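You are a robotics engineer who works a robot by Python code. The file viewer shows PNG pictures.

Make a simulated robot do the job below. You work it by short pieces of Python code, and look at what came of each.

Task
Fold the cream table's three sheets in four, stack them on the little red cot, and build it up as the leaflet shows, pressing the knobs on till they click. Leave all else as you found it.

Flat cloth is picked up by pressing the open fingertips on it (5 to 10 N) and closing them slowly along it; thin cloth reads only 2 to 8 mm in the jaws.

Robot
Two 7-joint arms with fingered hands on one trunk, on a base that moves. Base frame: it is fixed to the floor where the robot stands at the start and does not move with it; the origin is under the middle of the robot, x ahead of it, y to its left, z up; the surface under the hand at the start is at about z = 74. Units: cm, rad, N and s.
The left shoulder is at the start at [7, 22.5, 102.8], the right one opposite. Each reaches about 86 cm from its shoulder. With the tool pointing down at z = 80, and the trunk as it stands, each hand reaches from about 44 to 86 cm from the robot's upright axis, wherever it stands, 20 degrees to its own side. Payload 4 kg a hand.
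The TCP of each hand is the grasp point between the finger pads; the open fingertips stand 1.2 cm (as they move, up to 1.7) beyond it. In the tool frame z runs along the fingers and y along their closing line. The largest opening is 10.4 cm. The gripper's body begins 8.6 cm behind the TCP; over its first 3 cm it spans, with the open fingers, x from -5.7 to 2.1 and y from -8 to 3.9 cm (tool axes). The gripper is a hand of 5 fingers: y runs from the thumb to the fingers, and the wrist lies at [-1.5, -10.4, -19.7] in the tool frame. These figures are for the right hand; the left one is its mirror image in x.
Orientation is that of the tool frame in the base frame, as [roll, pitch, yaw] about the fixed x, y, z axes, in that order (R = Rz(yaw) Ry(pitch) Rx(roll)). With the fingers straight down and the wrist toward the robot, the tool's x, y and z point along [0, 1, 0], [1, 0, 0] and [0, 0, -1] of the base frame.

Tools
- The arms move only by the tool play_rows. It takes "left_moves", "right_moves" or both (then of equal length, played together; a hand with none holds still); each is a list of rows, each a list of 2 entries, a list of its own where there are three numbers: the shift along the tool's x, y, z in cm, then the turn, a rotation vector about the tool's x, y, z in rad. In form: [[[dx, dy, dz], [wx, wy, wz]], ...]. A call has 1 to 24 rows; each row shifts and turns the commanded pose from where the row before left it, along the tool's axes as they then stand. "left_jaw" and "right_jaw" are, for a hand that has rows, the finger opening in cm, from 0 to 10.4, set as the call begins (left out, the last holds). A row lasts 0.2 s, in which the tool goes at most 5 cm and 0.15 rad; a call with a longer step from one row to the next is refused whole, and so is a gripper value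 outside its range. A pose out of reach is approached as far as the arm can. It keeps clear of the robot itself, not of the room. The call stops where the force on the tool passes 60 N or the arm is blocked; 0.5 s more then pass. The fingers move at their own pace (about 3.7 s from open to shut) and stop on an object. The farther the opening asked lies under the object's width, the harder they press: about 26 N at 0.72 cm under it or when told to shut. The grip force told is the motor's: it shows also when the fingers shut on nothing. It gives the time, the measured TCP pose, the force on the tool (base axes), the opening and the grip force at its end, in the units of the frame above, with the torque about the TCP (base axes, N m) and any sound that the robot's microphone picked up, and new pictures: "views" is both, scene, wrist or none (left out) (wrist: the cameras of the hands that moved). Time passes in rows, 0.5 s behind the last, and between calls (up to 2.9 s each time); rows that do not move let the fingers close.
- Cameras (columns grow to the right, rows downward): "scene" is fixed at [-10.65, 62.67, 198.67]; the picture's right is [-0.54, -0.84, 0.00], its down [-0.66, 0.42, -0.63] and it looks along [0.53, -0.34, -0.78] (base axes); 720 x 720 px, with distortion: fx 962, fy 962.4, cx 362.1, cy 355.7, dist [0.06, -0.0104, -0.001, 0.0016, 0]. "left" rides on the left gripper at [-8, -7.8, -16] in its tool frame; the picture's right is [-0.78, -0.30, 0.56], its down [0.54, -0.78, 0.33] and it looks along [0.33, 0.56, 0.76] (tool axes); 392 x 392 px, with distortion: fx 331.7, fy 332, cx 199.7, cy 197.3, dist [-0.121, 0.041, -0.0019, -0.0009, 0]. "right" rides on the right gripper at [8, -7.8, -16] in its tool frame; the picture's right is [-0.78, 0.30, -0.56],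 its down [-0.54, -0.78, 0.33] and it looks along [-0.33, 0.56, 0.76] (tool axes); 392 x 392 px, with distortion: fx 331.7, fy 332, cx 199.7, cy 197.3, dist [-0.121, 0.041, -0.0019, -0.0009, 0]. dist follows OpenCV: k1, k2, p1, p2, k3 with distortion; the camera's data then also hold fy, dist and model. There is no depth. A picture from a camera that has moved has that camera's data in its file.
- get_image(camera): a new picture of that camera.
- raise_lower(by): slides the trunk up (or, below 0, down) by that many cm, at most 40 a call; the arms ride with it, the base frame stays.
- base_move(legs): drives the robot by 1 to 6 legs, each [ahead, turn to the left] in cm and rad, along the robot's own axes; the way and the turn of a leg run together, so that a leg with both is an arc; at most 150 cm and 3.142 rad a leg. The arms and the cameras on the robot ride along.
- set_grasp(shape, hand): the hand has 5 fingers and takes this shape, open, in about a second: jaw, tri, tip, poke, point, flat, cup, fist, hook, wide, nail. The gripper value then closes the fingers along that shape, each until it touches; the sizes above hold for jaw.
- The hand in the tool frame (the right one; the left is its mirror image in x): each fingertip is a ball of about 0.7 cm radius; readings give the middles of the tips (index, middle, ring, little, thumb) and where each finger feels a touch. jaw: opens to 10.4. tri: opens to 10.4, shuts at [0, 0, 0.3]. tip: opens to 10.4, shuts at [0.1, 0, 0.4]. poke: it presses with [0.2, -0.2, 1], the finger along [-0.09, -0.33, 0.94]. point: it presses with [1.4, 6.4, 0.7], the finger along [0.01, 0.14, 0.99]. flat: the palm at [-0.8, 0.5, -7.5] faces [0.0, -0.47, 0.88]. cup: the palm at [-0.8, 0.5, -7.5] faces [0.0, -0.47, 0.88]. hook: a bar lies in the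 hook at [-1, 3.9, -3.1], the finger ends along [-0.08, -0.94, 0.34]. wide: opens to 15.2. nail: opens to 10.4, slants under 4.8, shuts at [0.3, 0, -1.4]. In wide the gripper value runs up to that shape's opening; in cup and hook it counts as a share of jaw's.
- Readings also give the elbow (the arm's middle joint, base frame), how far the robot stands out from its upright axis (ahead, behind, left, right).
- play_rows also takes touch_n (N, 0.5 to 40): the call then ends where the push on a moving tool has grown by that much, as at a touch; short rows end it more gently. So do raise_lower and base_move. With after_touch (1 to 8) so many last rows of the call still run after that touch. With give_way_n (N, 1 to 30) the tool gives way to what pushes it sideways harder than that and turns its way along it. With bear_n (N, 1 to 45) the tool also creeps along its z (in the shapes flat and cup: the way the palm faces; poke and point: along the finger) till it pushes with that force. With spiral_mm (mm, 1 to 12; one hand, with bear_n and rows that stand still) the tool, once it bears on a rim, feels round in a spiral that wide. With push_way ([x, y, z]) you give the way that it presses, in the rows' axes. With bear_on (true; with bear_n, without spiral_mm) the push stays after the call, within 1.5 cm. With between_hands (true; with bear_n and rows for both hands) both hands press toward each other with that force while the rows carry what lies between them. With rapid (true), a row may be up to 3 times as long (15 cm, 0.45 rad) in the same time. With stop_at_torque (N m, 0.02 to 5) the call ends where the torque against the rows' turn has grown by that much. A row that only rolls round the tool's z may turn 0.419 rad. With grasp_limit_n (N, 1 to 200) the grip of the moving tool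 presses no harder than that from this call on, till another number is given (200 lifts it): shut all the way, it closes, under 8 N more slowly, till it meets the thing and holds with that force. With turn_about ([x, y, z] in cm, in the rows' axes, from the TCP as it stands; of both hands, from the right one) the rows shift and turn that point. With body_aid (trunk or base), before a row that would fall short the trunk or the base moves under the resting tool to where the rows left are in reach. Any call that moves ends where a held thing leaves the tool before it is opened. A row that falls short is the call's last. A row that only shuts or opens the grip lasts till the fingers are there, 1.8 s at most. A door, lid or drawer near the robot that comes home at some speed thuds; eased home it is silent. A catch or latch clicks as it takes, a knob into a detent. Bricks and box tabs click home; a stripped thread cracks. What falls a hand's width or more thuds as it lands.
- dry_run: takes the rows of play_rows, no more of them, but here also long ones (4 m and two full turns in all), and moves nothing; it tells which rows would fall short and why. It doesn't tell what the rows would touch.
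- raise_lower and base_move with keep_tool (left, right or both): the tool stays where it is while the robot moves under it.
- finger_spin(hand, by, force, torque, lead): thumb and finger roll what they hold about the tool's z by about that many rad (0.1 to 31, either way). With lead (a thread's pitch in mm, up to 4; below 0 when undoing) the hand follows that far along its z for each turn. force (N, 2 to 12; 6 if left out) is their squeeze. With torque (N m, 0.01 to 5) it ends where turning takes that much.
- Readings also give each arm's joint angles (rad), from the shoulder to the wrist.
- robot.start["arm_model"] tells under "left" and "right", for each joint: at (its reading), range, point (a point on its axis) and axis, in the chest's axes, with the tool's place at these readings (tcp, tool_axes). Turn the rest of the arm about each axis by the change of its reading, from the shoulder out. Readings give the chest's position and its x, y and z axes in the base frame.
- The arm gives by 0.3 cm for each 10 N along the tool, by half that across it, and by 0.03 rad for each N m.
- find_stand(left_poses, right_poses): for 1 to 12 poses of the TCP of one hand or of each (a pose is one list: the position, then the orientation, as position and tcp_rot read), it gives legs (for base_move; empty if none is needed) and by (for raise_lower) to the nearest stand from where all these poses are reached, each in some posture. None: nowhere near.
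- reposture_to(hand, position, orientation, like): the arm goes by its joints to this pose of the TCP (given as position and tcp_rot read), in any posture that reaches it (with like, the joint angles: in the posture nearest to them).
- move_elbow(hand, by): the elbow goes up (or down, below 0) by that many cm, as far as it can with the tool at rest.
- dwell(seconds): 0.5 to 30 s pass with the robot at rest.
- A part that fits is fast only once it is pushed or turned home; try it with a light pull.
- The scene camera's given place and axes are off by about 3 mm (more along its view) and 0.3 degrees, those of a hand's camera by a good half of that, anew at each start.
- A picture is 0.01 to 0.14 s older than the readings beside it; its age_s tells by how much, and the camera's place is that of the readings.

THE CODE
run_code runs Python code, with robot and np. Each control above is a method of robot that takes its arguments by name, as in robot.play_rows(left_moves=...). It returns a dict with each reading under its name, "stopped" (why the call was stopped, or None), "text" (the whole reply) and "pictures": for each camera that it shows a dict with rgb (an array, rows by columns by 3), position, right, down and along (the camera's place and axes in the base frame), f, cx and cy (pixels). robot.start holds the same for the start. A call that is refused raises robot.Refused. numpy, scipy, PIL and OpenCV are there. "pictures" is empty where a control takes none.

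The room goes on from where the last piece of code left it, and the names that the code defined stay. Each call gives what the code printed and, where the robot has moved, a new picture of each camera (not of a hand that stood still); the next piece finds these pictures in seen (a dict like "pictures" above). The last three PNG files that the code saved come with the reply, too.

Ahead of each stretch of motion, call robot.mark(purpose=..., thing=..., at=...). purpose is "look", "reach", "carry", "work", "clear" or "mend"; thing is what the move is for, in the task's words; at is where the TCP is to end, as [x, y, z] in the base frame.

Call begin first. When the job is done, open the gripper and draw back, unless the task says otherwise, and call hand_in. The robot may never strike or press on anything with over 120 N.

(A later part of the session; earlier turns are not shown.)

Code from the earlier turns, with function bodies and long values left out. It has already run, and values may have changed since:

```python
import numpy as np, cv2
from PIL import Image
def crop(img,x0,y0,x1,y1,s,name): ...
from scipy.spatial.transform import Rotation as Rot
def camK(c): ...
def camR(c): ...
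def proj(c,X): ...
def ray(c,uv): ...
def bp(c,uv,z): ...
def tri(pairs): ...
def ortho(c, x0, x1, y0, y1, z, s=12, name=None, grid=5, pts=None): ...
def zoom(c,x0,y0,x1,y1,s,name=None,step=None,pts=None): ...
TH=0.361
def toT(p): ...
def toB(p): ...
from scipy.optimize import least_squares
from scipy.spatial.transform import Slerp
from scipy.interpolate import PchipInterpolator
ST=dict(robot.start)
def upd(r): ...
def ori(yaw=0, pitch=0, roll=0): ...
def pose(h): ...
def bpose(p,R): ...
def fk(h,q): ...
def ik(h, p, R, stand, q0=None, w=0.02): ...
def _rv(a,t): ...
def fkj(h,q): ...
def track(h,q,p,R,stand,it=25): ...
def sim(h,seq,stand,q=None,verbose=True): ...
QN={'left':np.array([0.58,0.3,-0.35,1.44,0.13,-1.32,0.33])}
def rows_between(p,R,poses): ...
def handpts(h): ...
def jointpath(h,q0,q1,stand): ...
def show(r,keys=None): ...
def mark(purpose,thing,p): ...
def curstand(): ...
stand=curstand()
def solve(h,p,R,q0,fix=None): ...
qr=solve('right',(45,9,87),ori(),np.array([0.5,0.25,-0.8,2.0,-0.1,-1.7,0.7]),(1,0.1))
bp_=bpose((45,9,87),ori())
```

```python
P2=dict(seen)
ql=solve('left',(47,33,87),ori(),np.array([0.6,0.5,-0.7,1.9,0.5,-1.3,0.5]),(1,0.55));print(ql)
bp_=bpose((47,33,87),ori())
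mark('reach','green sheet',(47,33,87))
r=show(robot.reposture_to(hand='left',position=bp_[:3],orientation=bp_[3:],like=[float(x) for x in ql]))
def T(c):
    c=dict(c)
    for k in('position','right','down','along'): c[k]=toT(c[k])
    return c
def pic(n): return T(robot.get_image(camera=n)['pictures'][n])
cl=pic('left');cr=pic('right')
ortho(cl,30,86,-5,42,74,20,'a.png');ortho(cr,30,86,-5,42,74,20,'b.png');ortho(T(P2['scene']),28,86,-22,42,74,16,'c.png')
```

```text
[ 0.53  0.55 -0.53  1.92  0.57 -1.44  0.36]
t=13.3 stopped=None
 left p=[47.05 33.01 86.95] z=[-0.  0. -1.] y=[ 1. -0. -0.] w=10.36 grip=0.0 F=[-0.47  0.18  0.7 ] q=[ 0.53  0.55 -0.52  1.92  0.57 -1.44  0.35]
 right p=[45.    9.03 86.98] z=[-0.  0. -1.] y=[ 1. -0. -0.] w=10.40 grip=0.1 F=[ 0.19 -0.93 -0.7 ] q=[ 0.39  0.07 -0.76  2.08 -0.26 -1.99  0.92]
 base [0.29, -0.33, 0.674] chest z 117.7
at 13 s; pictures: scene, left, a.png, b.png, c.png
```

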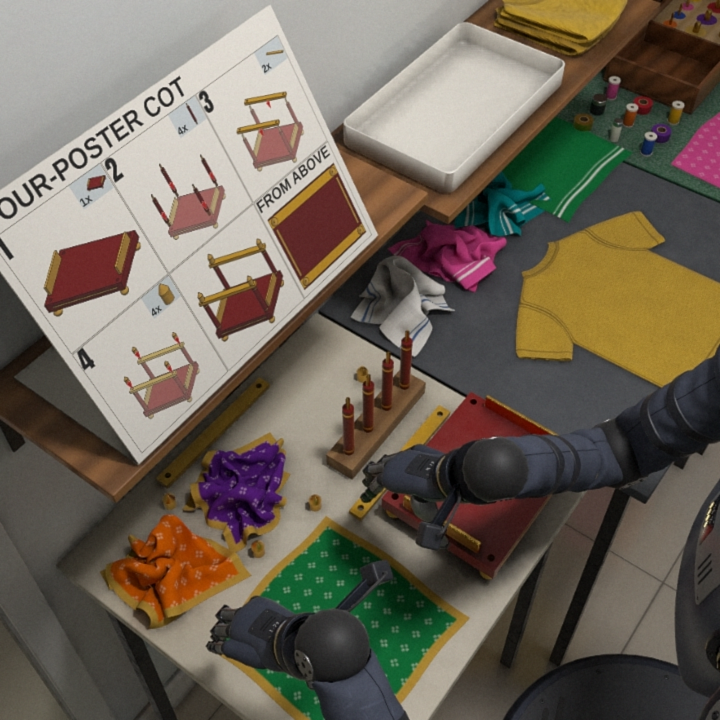

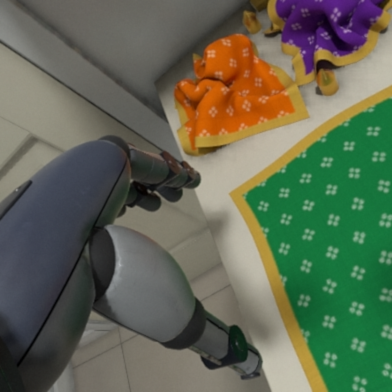

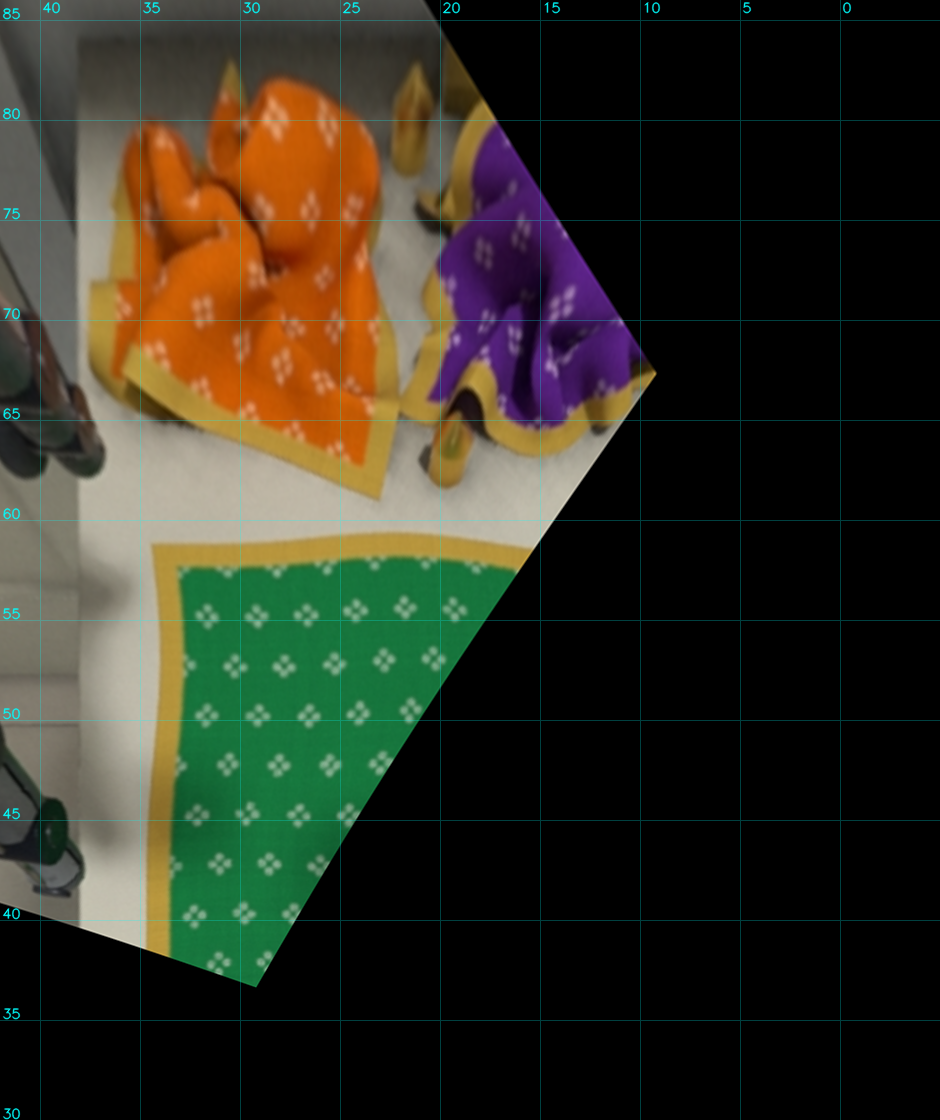

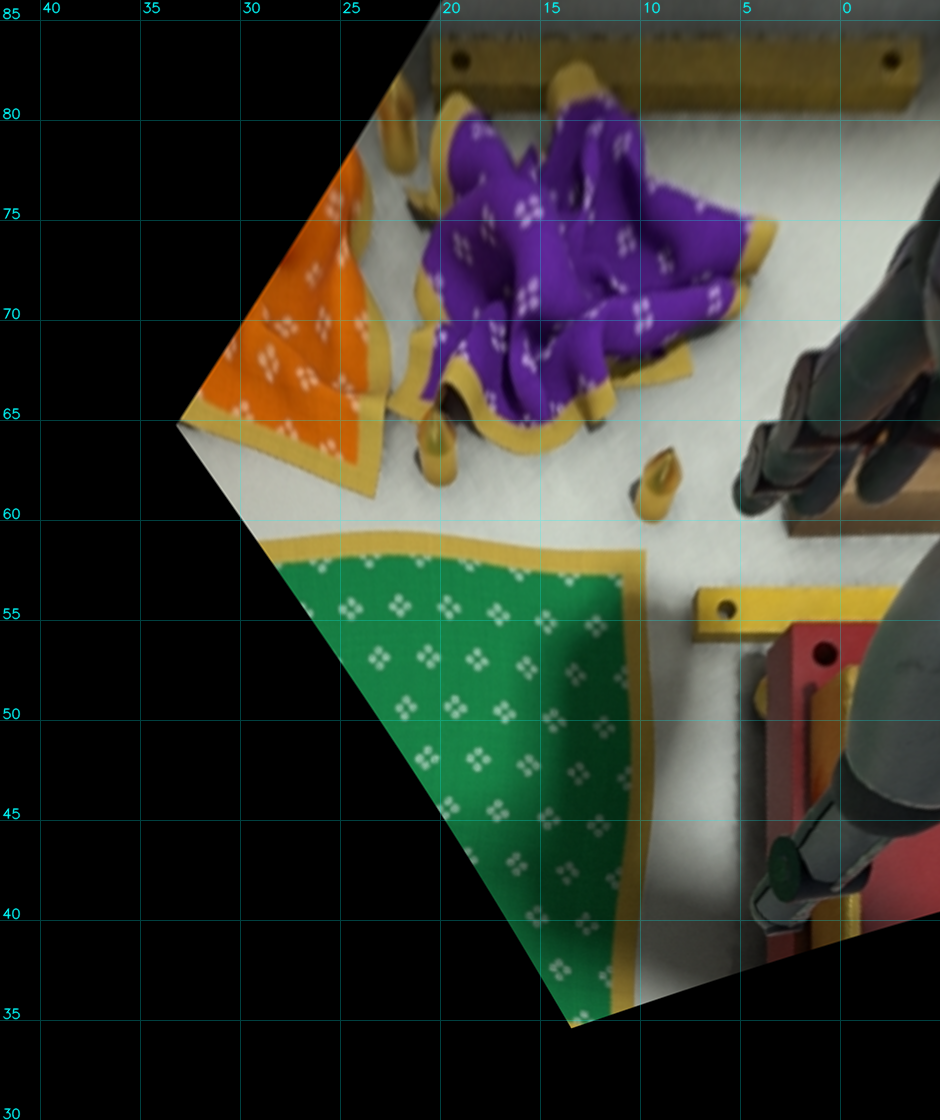

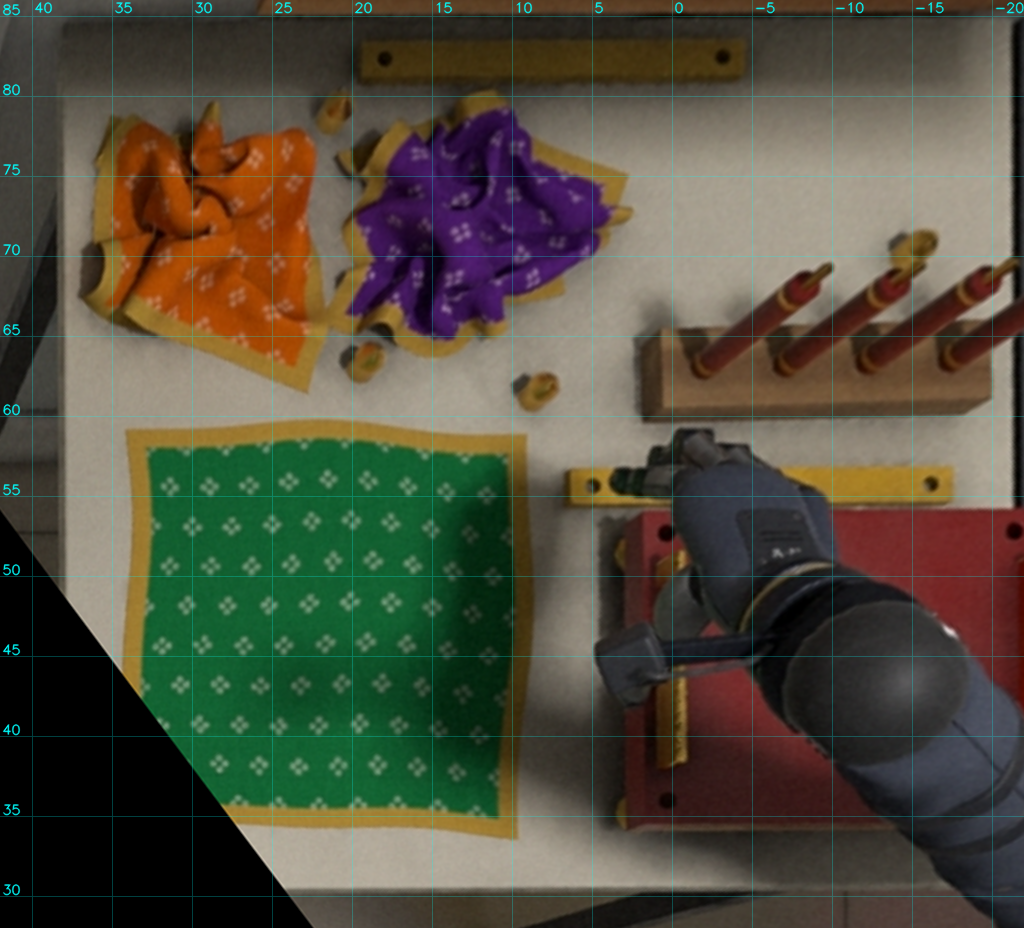

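```python
def spline(way,n,ease=True,ts=None):
    ps=np.array([w[0] for w in way],float);Rs=Rot.from_matrix([w[1] for w in way])
    if ts is None:
        d=np.maximum(np.linalg.norm(np.diff(ps,axis=0),axis=1),33*(Rs[:-1].inv()*Rs[1:]).magnitude())+1e-3
        ts=np.r_[0,np.cumsum(d)]
    ts=np.array(ts,float)/ts[-1]
    s=np.arange(1,n+1)/n
    if ease: s=0.55*s+0.45*(0.5-0.5*np.cos(np.pi*s))
    s=np.clip(s,0,1)
    f=PchipInterpolator(ts,ps);sl=Slerp(ts,Rs)
    return [(f(x),sl(x).as_matrix()) for x in s]
def mkrows(h,way,n,ease=True,ts=None,hold=0):
    p,R=pose(h);seq=spline([(p,R)]+list(way),n,ease,ts)
    return rows_between(p,R,seq)+[[[0,0,0],[0,0,0]]]*hold
def okrows(rows,vmax): return all(np.linalg.norm(a)<=vmax and np.linalg.norm(b)<=.148 for a,b in rows)
def go(left=None,right=None,n=1,vmax=4.0,lj=None,rj=None,hold=0,ease=True,ts=None,dry=False,quiet=False,**kw):
    ways={h:w for h,w in(('left',left),('right',right)) if w is not None}
    while True:
        rows={h:mkrows(h,w,n,ease,ts,hold) for h,w in ways.items()}
        if all(okrows(r,vmax) for r in rows.values()): break
        n+=1
    N=n+hold
    if dry:
        k=int(np.ceil(N/24));a={}
        for h,w in ways.items(): a[h+'_moves']=mkrows(h,w,min(n,24),ease,ts)
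        t=robot.dry_run(**a)['text'];print('dry n=%d:'%n,' / '.join(l for l in t.split('\n') if 'fingertips' not in l));return t
    k=int(np.ceil(N/24));per=int(np.ceil(N/k))
    for i in range(0,N,per):
        a={h+'_moves':r[i:i+per] for h,r in rows.items()}
        if lj is not None and 'left' in ways:a['left_jaw']=lj
        if rj is not None and 'right' in ways:a['right_jaw']=rj
        r=robot.play_rows(**a,**kw);upd(r)
        if r['stopped']: break
    if not quiet: show(r)
    return r
Z=[[0,0,0],[0,0,0]]
def still(hands,n,lj=None,rj=None,**kw):
    a={h+'_moves':[Z]*n for h in hands}
    if lj is not None:a['left_jaw']=lj
    if rj is not None:a['right_jaw']=rj
    return show(robot.play_rows(**a,**kw))
CAL=[('l',cl),('r',cr)]
wl=[((55.7,32.2,79),ori())];wr=[((55.4,12.8,79),ori())]
go(wl,wr,dry=True)
mark('reach','green sheet',(55.4,12.8,79))
r=go(wl,wr,n=12,lj=3.4,rj=3.4)
print(ST['right_fingertips'],ST['left_fingertips'],toT(ST['right_elbow']),toT(ST['left_elbow']))
cl=pic('left');cr=pic('right');cs=pic('scene')
zoom(cr,60,60,330,330,3.5,'a.png');zoom(cs,180,430,460,700,3.5,'b.png')
```

```text
dry n=5: every row is in reach
t=16.2 stopped=None
 left p=[55.66 32.09 79.04] z=[ 0.   -0.01 -1.  ] y=[ 1. -0.  0.] w=3.37 grip=0.0 F=[-0.22 -0.02  1.5 ] q=[ 0.62  0.36 -0.62  1.47  0.48 -1.17  0.24]
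 right p=[55.43 12.74 79.01] z=[-0.  0. -1.] y=[ 1. -0. -0.] w=3.29 grip=0.0 F=[-1.22 -0.4  -0.2 ] q=[ 0.5   0.04 -0.69  1.59 -0.18 -1.58  0.95]
  | left joints allow a turn about the tool's z of: [1.571, -2.094]
  | right joints allow a turn about the tool's z of: [0.698, -2.967]
 base [0.29, -0.33, 0.674] chest z 117.7
[[0.6, 2.4, 0.39], [-1.1, 2.37, 0.41], [-2.7, 2.51, -0.01], [-4.22, 2.69, -1.14], [-0.03, -2.44, 0.31]] [[-0.64, 2.36, 0.34], [1.12, 2.38, 0.41], [2.64, 2.54, 0.01], [4.16, 2.69, -1.27], [0.06, -2.45, 0.33]] [ 29.88 -14.28  89.5 ] [15.16 39.6  93.2 ]
at 16 s; pictures: scene, right, left, a.png, b.png
```

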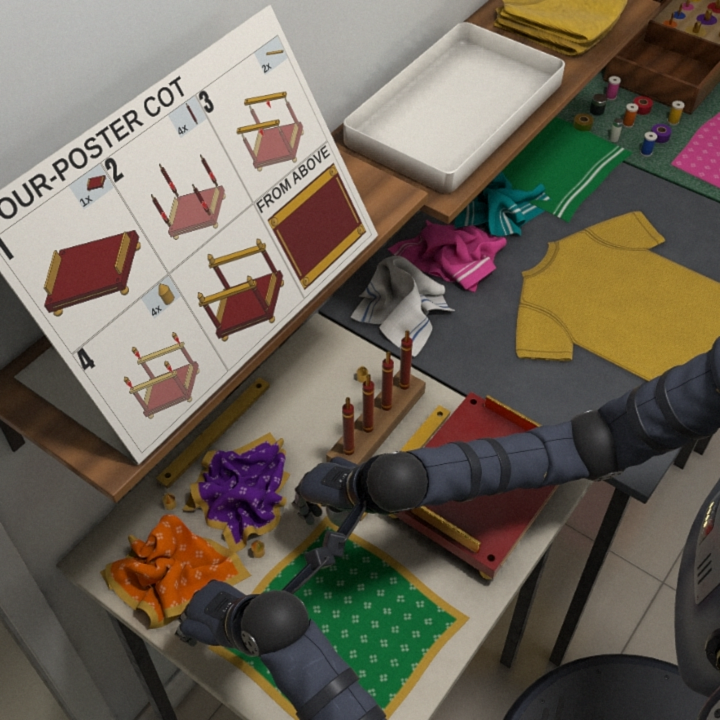

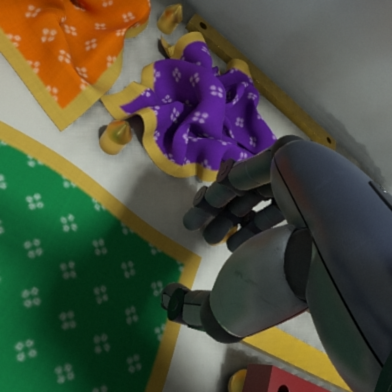

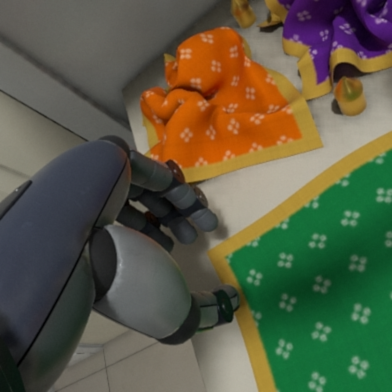

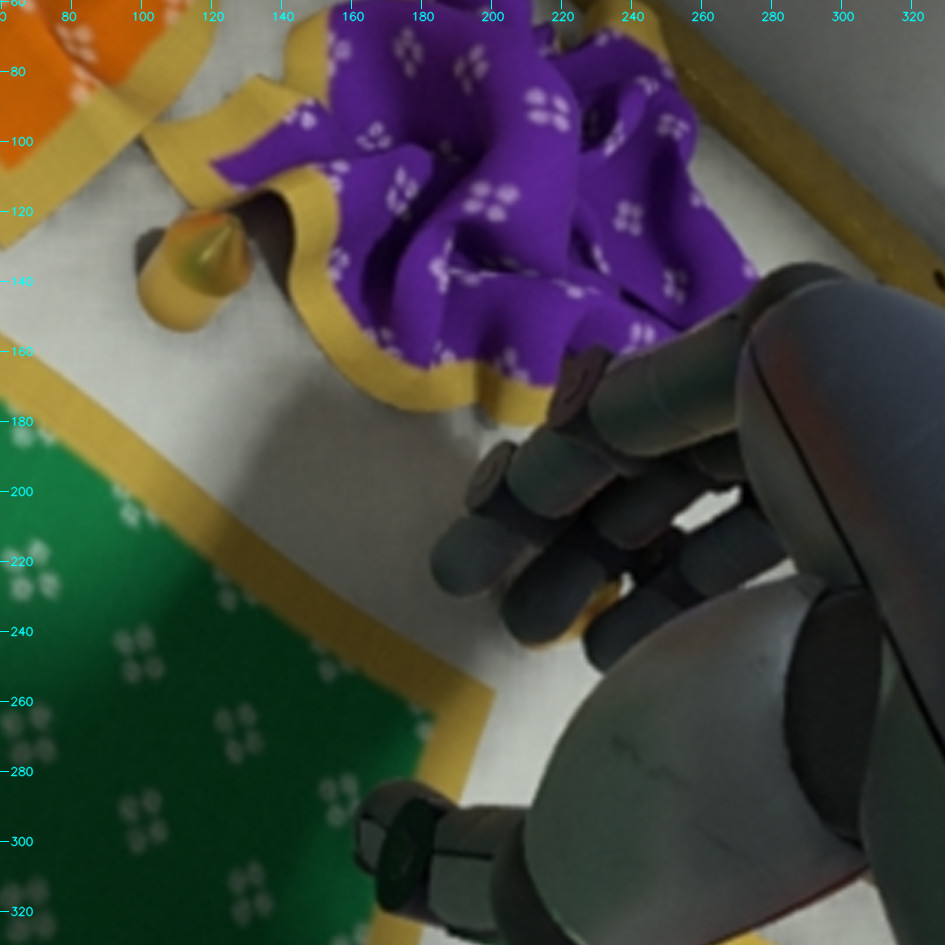

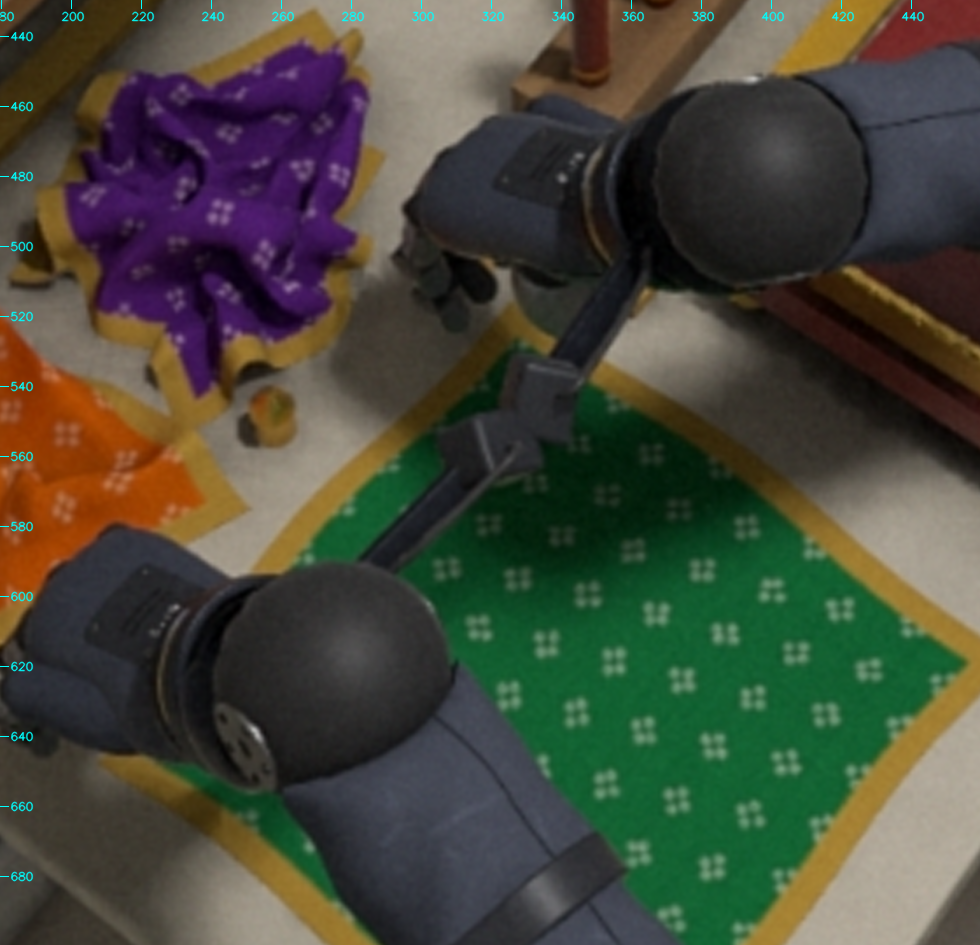

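```python
def toolcam(h):
    c=dict(cr if h=='right' else cl);p,R=pose(h)
    c['position']=R.T@(c['position']-p)
    for k in('right','down','along'): c[k]=R.T@c[k]
    return c
TC={h:toolcam(h) for h in('left','right')}
def toolpt(h,uv,x):
    c=TC[h];d=ray(c,uv);t=(x-c['position'][0])/d[:,0];return c['position']+d*t[:,None]
print(proj(TC['right'],ST['right_fingertips']))
print(toolpt('right',[(193,220),(207,203),(234,180),(290,160)],0.6))
print(toolpt('right',[(173,297),(180,304),(215,310),(260,280)],0))
zoom(cr,140,120,330,340,5,'a.png',pts=proj(TC['right'],ST['right_fingertips']))
ortho(cr,45,75,0,25,74,30,'b.png',1 and 5);ortho(cl,45,75,15,40,74,30,'c.png')
```

```text
[[193.54 223.39]
 [214.13 237.41]
 [237.34 246.14]
 [266.63 251.13]
 [176.32 300.89]]
[[ 0.6   2.75  0.65]
 [ 0.6   3.67 -0.44]
 [ 0.6   4.4  -2.8 ]
 [ 0.6   3.41 -7.29]]
[[ 0.   -2.17  0.81]
 [ 0.   -2.69 -0.29]
 [ 0.   -3.27 -3.7 ]
 [ 0.   -2.21 -6.25]]
at 16 s; pictures: a.png, b.png, c.png
```

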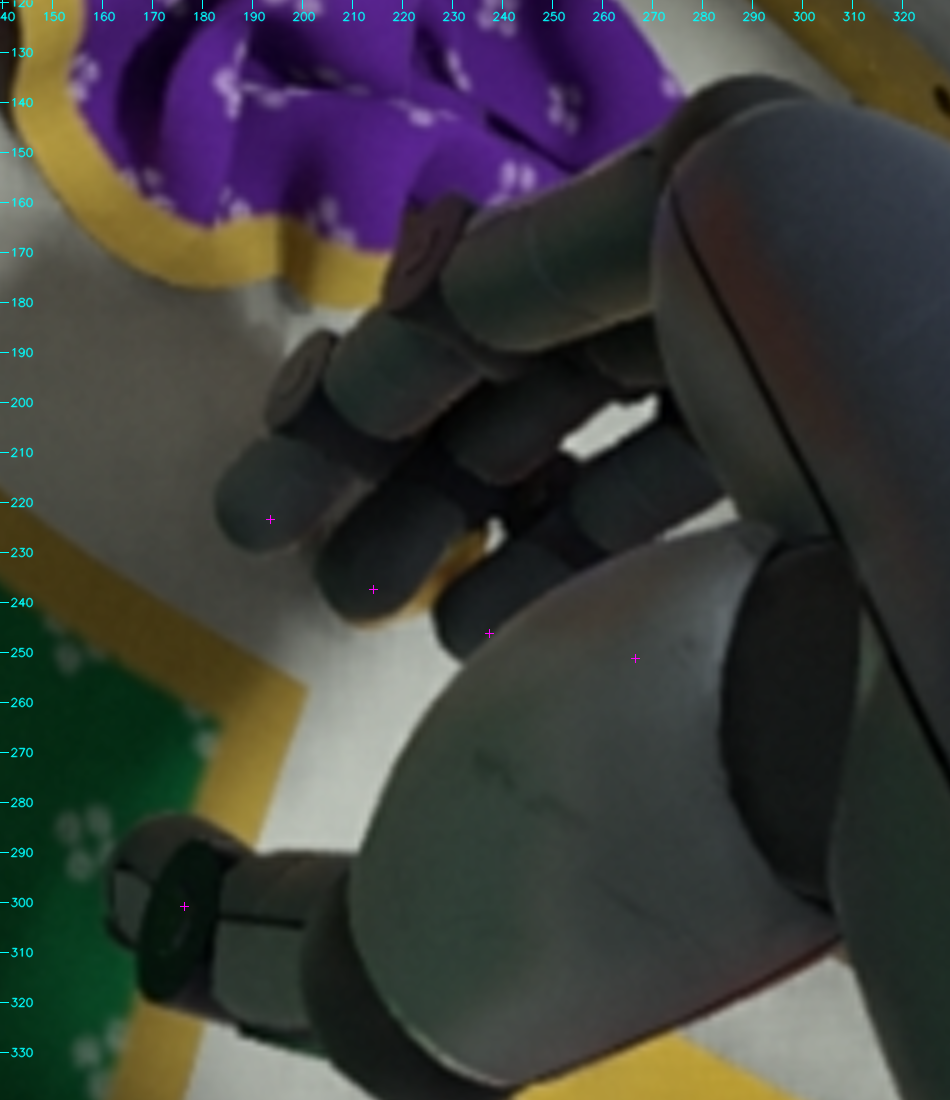

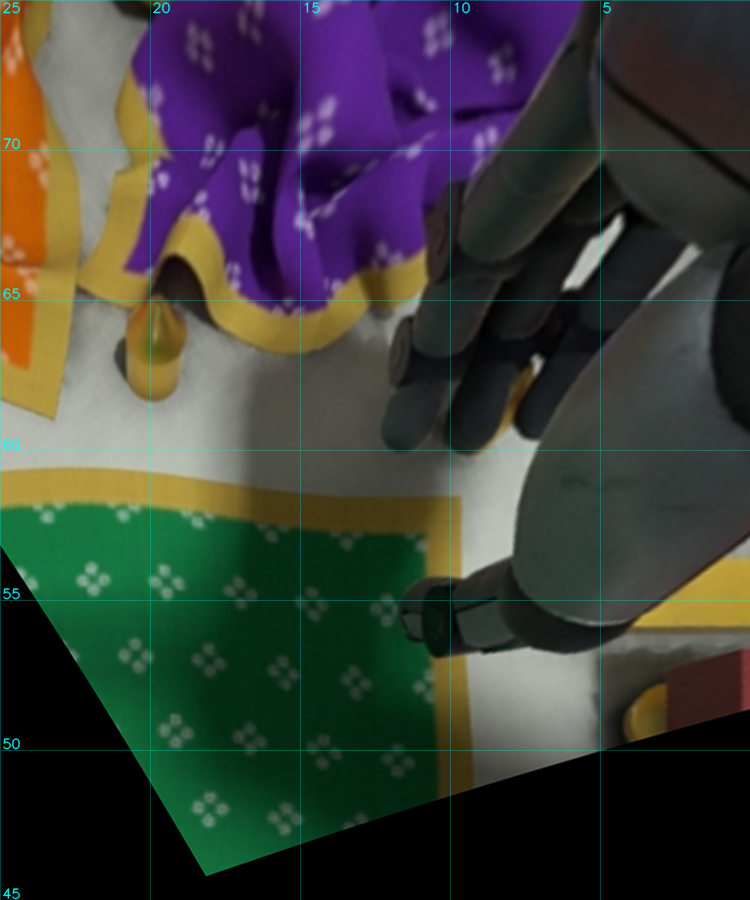

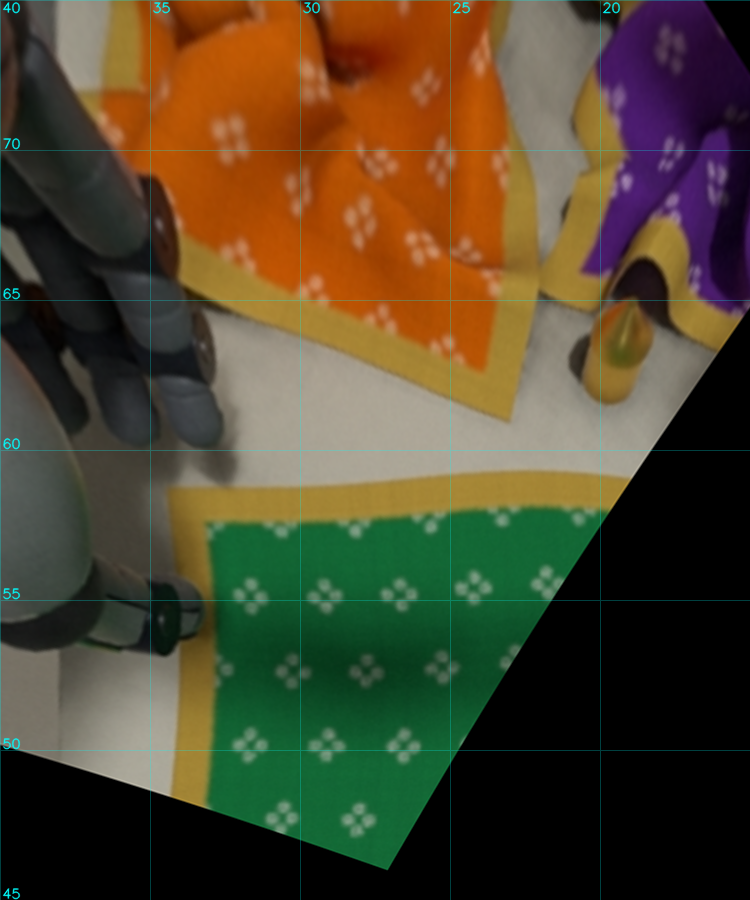

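```python
CAL+=[('l',cl),('r',cr)]
mark('reach','green sheet',(55.1,12.7,75.2))
r=go([((55.5,32.3,76.0),ori(-10))],[((55.1,12.7,76.0),ori())],n=3,quiet=True)
r=still(['left','right'],6,bear_n=7,bear_on=True)
print(r['text'])
```

```text
t=18.7 stopped=None
 left p=[55.59 32.32 75.29] z=[ 0.  0. -1.] y=[ 0.99 -0.17  0.  ] w=3.40 grip=0.1 F=[0.52 0.23 8.3 ] q=[ 0.62  0.37 -0.65  1.34  0.62 -1.03  0.01]
 right p=[55.06 12.74 75.2 ] z=[-0.  0. -1.] y=[ 1. -0. -0.] w=3.40 grip=0.1 F=[ 0.4  -1.22  8.  ] q=[ 0.45  0.05 -0.7   1.51 -0.21 -1.48  0.99]
  | left_mean force: [0.82, -0.21, 2.68]
  | right_mean force: [1.13, -0.7, 3.36]
  | right_touch: [-, -, -, -, [0.44, -2.96, 1.22]]
  | left joints allow a turn about the tool's z of: [1.222, -2.269]
  | right joints allow a turn about the tool's z of: [0.524, -2.793]
 base [0.29, -0.34, 0.674] chest z 117.8
t: 18.7
left_position: [40.59, 49.87, 75.29]
left_tcp_rot: [3.14, -0.004, 1.761]
left_contact_force: [0.4, 0.4, 8.3]
left_mean force: [0.82, -0.21, 2.68]
left_still pressing with: 7
left_ft_torque: [-0.06, 0.14, 0.05]
left_width: 3.4
left_grip_force: 0.1
left_shape: jaw
left_fingertips: [[-0.64, 2.36, 0.34], [1.12, 2.38, 0.41], [2.64, 2.54, 0.01], [4.16, 2.69, -1.27], [0.06, -2.45, 0.33]]
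left_joint angles: [0.618, 0.37, -0.648, 1.342, 0.623, -1.03, 0.005]
left_elbow: [-0.1, 42.5, 93.3]
right_position: [47.01, 31.37, 75.2]
right_tcp_rot: [3.142, -0.004, 1.93]
right_contact_force: [0.8, -1.0, 8.0]
right_mean force: [1.13, -0.7, 3.36]
right_still pressing with: 7
right_ft_torque: [0.03, 0.24, 0.08]
right_width: 3.4
right_grip_force: 0.1
right_shape: jaw
right_fingertips: [[0.6, 2.4, 0.39], [-1.1, 2.37, 0.41], [-2.7, 2.51, -0.01], [-4.22, 2.69, -1.14], [-0.03, -2.44, 0.31]]
right_touch: [-, -, -, -, [0.44, -2.96, 1.22]]
right_joint angles: [0.454, 0.047, -0.703, 1.515, -0.215, -1.48, 0.993]
right_elbow: [32.0, -3.6, 88.7]
left joints allow a turn about the tool's z of: [1.222, -2.269]
right joints allow a turn about the tool's z of: [0.524, -2.793]
trunk travel left (down, up): [-67.2, 26.8]
robot x, y, heading: [0.29, -0.34, 0.674]
stands out: [70.0, 27.0, 41.0, 31.0]
chest position: [-0.13, -0.11, 117.75]
chest axes: [[0.7822, 0.623, 0.0017], [-0.623, 0.7822, 0.0], [-0.0013, -0.0011, 1.0]]
at 19 s; pictures: scene, right, left
```

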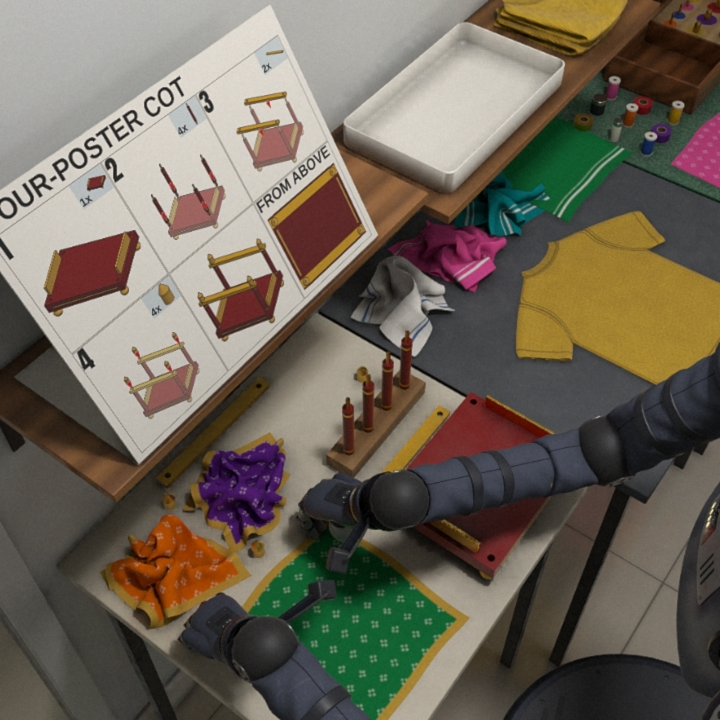

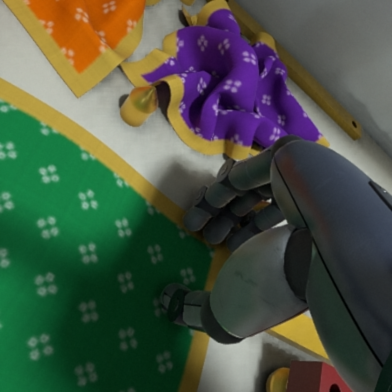

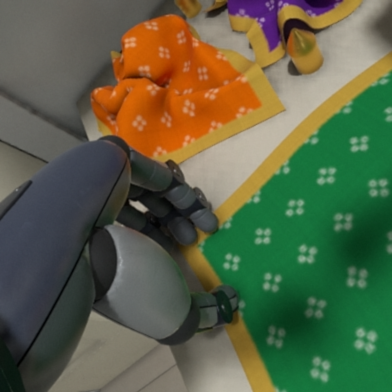

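```python
mark('work','green sheet',(55.1,12.7,75.2))
r=still(['left','right'],8,lj=0,rj=0,bear_n=7)
cl=pic('left');cr=pic('right')
Image.fromarray(np.hstack([zoom(cl,110,150,310,350,3.5),zoom(cr,90,150,290,350,3.5)])).save('a.png')
```

```text
t=22.4 stopped=None
 left p=[55.54 32.18 75.29] z=[ 0.  0. -1.] y=[ 0.99 -0.17  0.  ] w=0.00 grip=25.4 F=[ 0.79 -2.44  5.6 ] q=[ 0.62  0.37 -0.65  1.35  0.62 -1.03  0.01]
 right p=[55.08 12.83 75.19] z=[ 0.01  0.   -1.  ] y=[1.   0.   0.01] w=0.00 grip=26.1 F=[-2.27 -0.64  8.5 ] q=[ 0.45  0.04 -0.71  1.51 -0.22 -1.48  0.99]
  | left_mean force: [1.03, -2.24, 6.32]
  | right_mean force: [-1.3, -0.86, 6.71]
  | left joints allow a turn about the tool's z of: [1.222, -2.269]
  | right joints allow a turn about the tool's z of: [0.524, -2.793]
 base [0.29, -0.33, 0.674] chest z 117.7
at 23 s; pictures: scene, right, left, a.png
```

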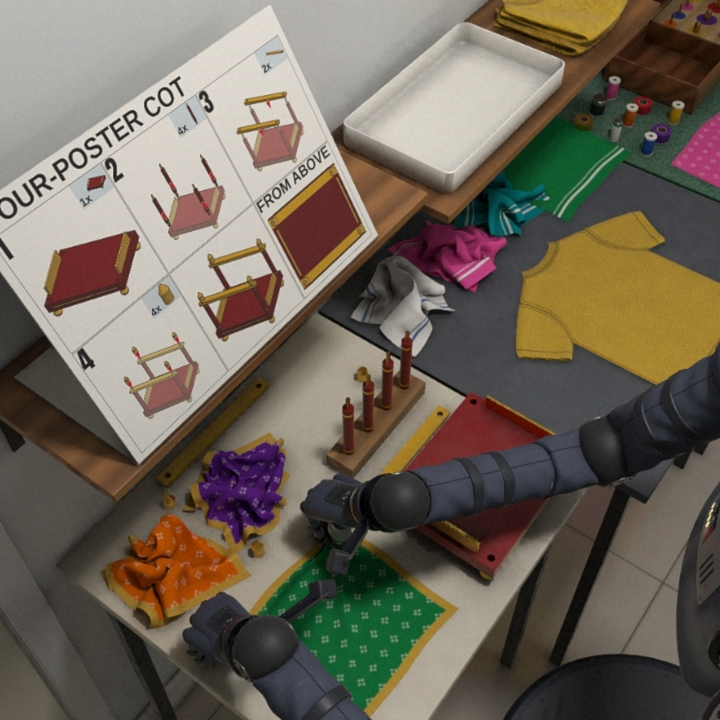

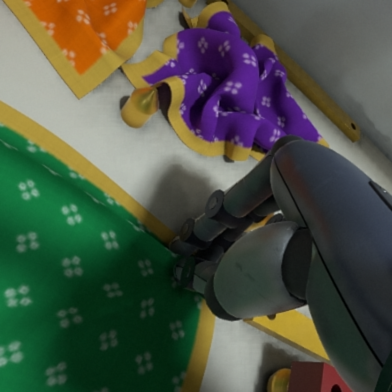

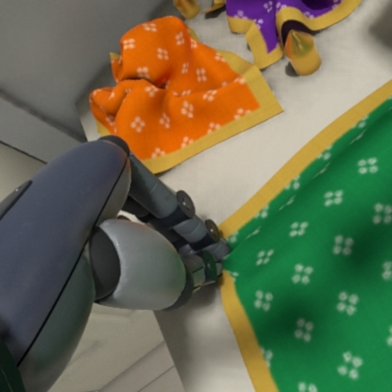

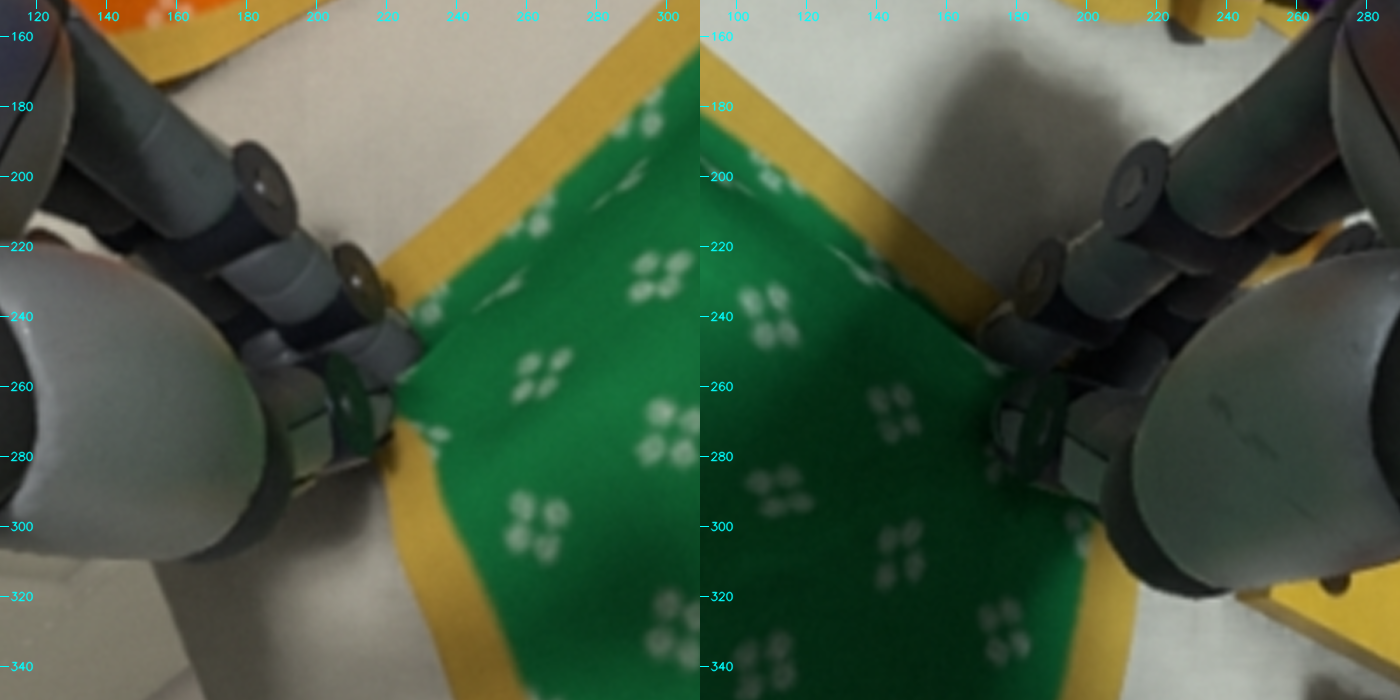

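```python
cs=pic('scene');print(bp(cs,[(457.5,608.5)],74))
mark('work','green sheet',(50,12.8,82))
r=go([((54.3,32.3,78.5),ori(-10,4)),((50,32.4,82),ori(-10,10))],[((53.9,12.8,78.5),ori(0,4)),((49.8,12.8,82),ori(0,10))],n=5)
cl=pic('left');cr=pic('right');cs=pic('scene')
Image.fromarray(np.hstack([zoom(cl,110,150,310,350,3.5),zoom(cr,90,150,290,350,3.5)])).save('a.png')
zoom(cs,180,470,480,720,3.5,'b.png')
```

```text
[[35.51  9.54 74.  ]]
t=26.2 stopped=None
 left p=[50.   32.27 81.6 ] z=[ 0.17 -0.03 -0.99] y=[ 0.97 -0.17  0.17] w=0.00 grip=26.1 F=[-8.69 -6.02  0.1 ] q=[ 0.43  0.56 -0.54  1.79  0.61 -1.03  0.12]
 right p=[49.79 12.74 81.58] z=[ 0.17  0.   -0.99] y=[0.99 0.   0.17] w=0.00 grip=25.5 F=[-0.76  1.68 -1.4 ] q=[ 0.41  0.1  -0.87  1.83 -0.37 -1.68  1.08]
  | left joints allow a turn about the tool's z of: [3.142, -2.094]
  | right joints allow a turn about the tool's z of: [0.524, -4.538]
 base [0.29, -0.33, 0.674] chest z 117.7
at 26 s; pictures: scene, right, left, a.png, b.png
```

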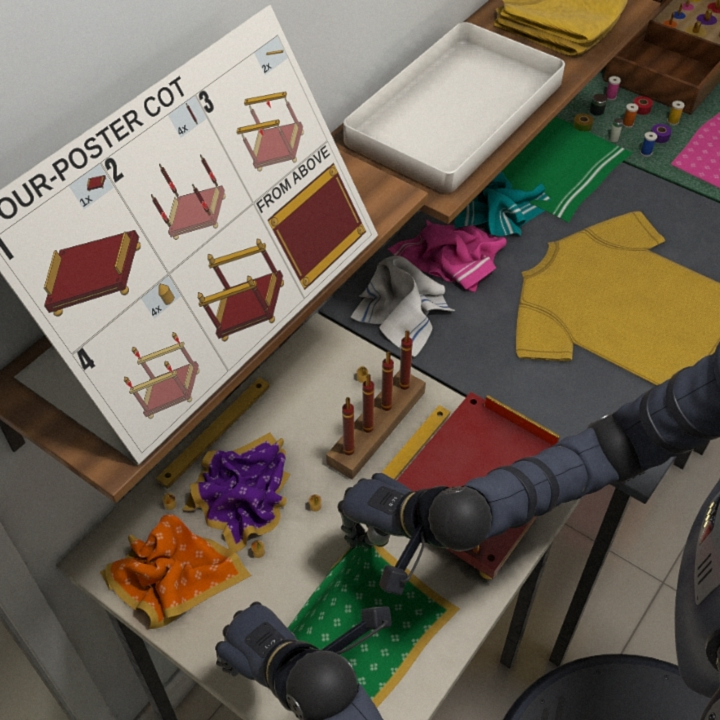

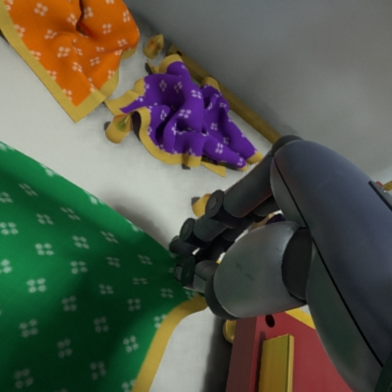

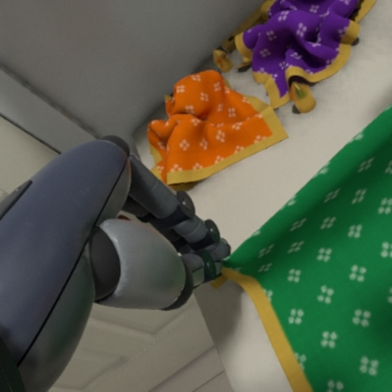

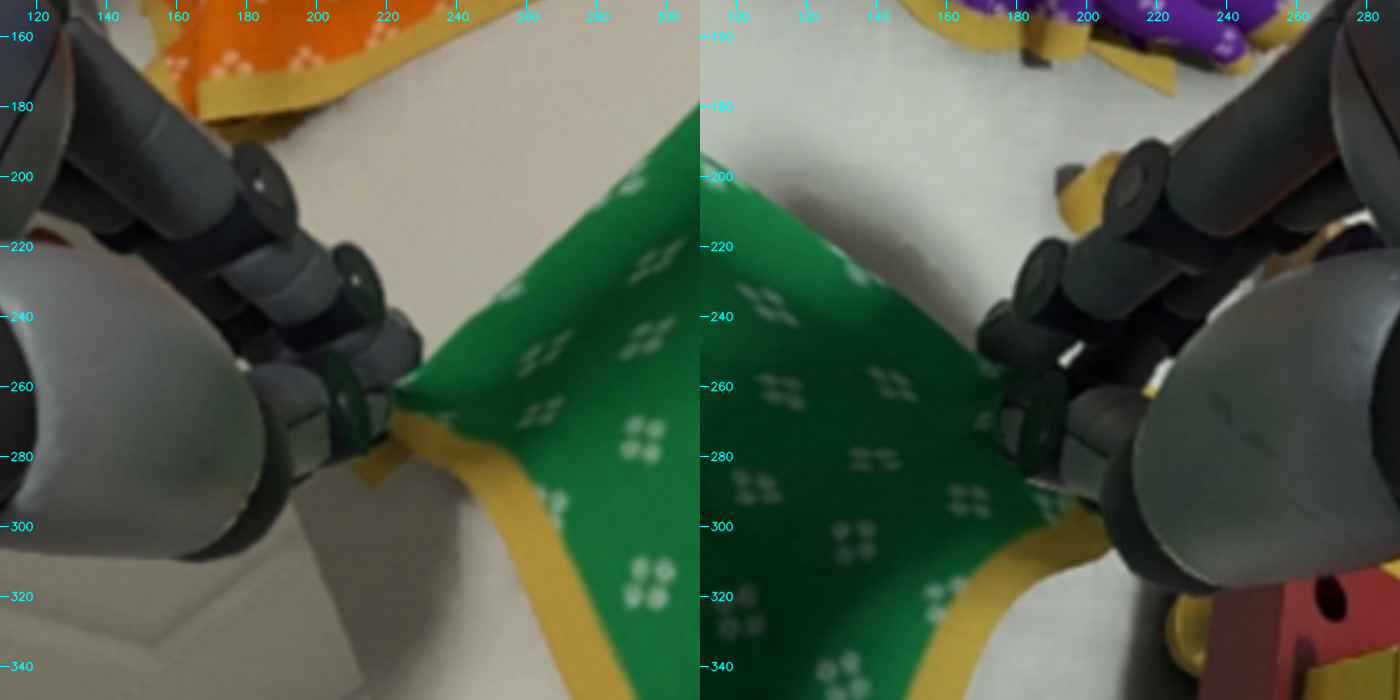

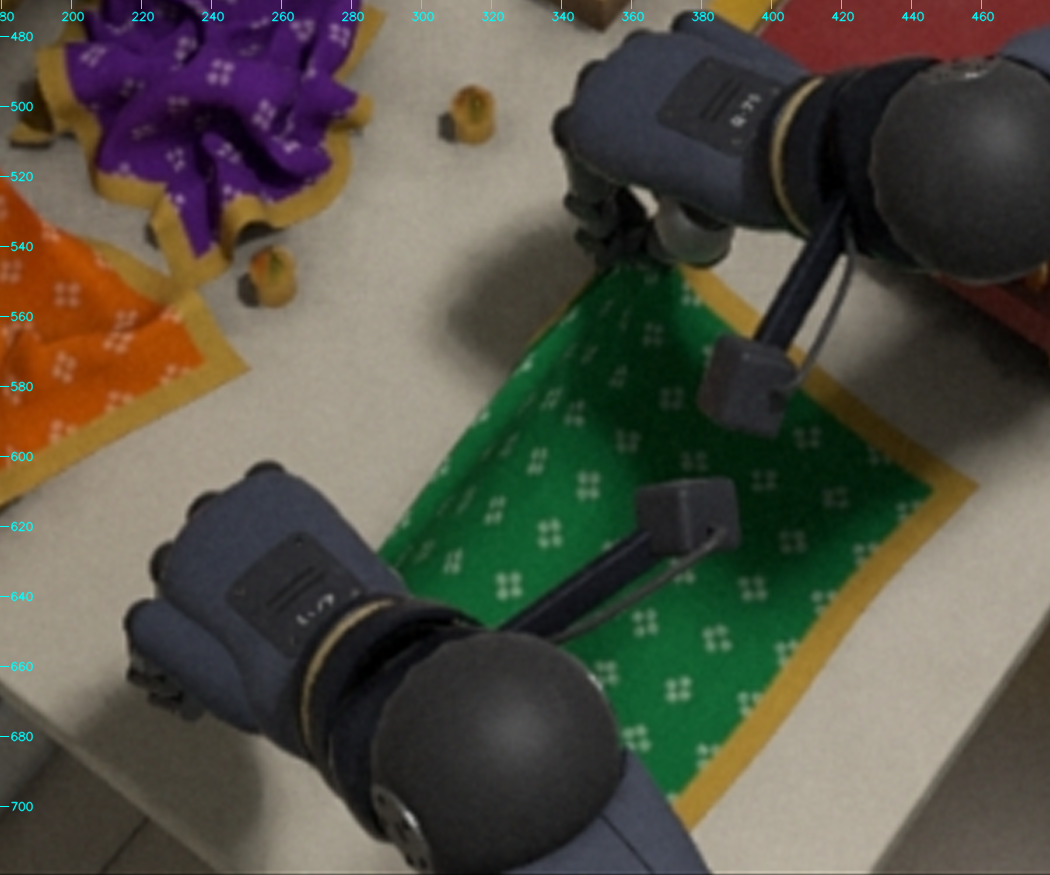

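```python
wl=[((51.5,32.3,90),ori(-10,20)),((52.5,32.3,98.5),ori(-10,28))];wr=[((51.3,12.8,90),ori(0,20)),((52.3,12.8,98.5),ori(0,28))]
t=go(wl,wr,n=8,dry=True)
if 'every row' in t:
    mark('work','green sheet',(52.3,12.8,98.5))
    r=go(wl,wr,n=8)
    cl=pic('left');cr=pic('right');cs=pic('scene')
    zoom(cs,150,400,480,720,3.2,'b.png')
```

```text
dry n=8: every row is in reach
t=28.5 stopped=None
 left p=[52.47 32.47 98.46] z=[ 0.46 -0.08 -0.88] y=[ 0.87 -0.15  0.47] w=0.00 grip=26.0 F=[-0.84 -4.49 -0.1 ] q=[ 0.54  0.59 -0.4   2.    0.68 -1.05  0.19]
 right p=[52.37 12.88 98.32] z=[ 0.46 -0.   -0.89] y=[0.89 0.   0.46] w=0.00 grip=26.0 F=[-0.31  0.87 -0.4 ] q=[ 0.65  0.06 -0.91  2.02 -0.52 -1.88  0.92]
  | left joints allow a turn about the tool's z of: [3.491, -1.745]
  | right joints allow a turn about the tool's z of: [0.524, -4.887]
 base [0.29, -0.33, 0.674] chest z 117.7
at 29 s; pictures: scene, right, left, b.png
```

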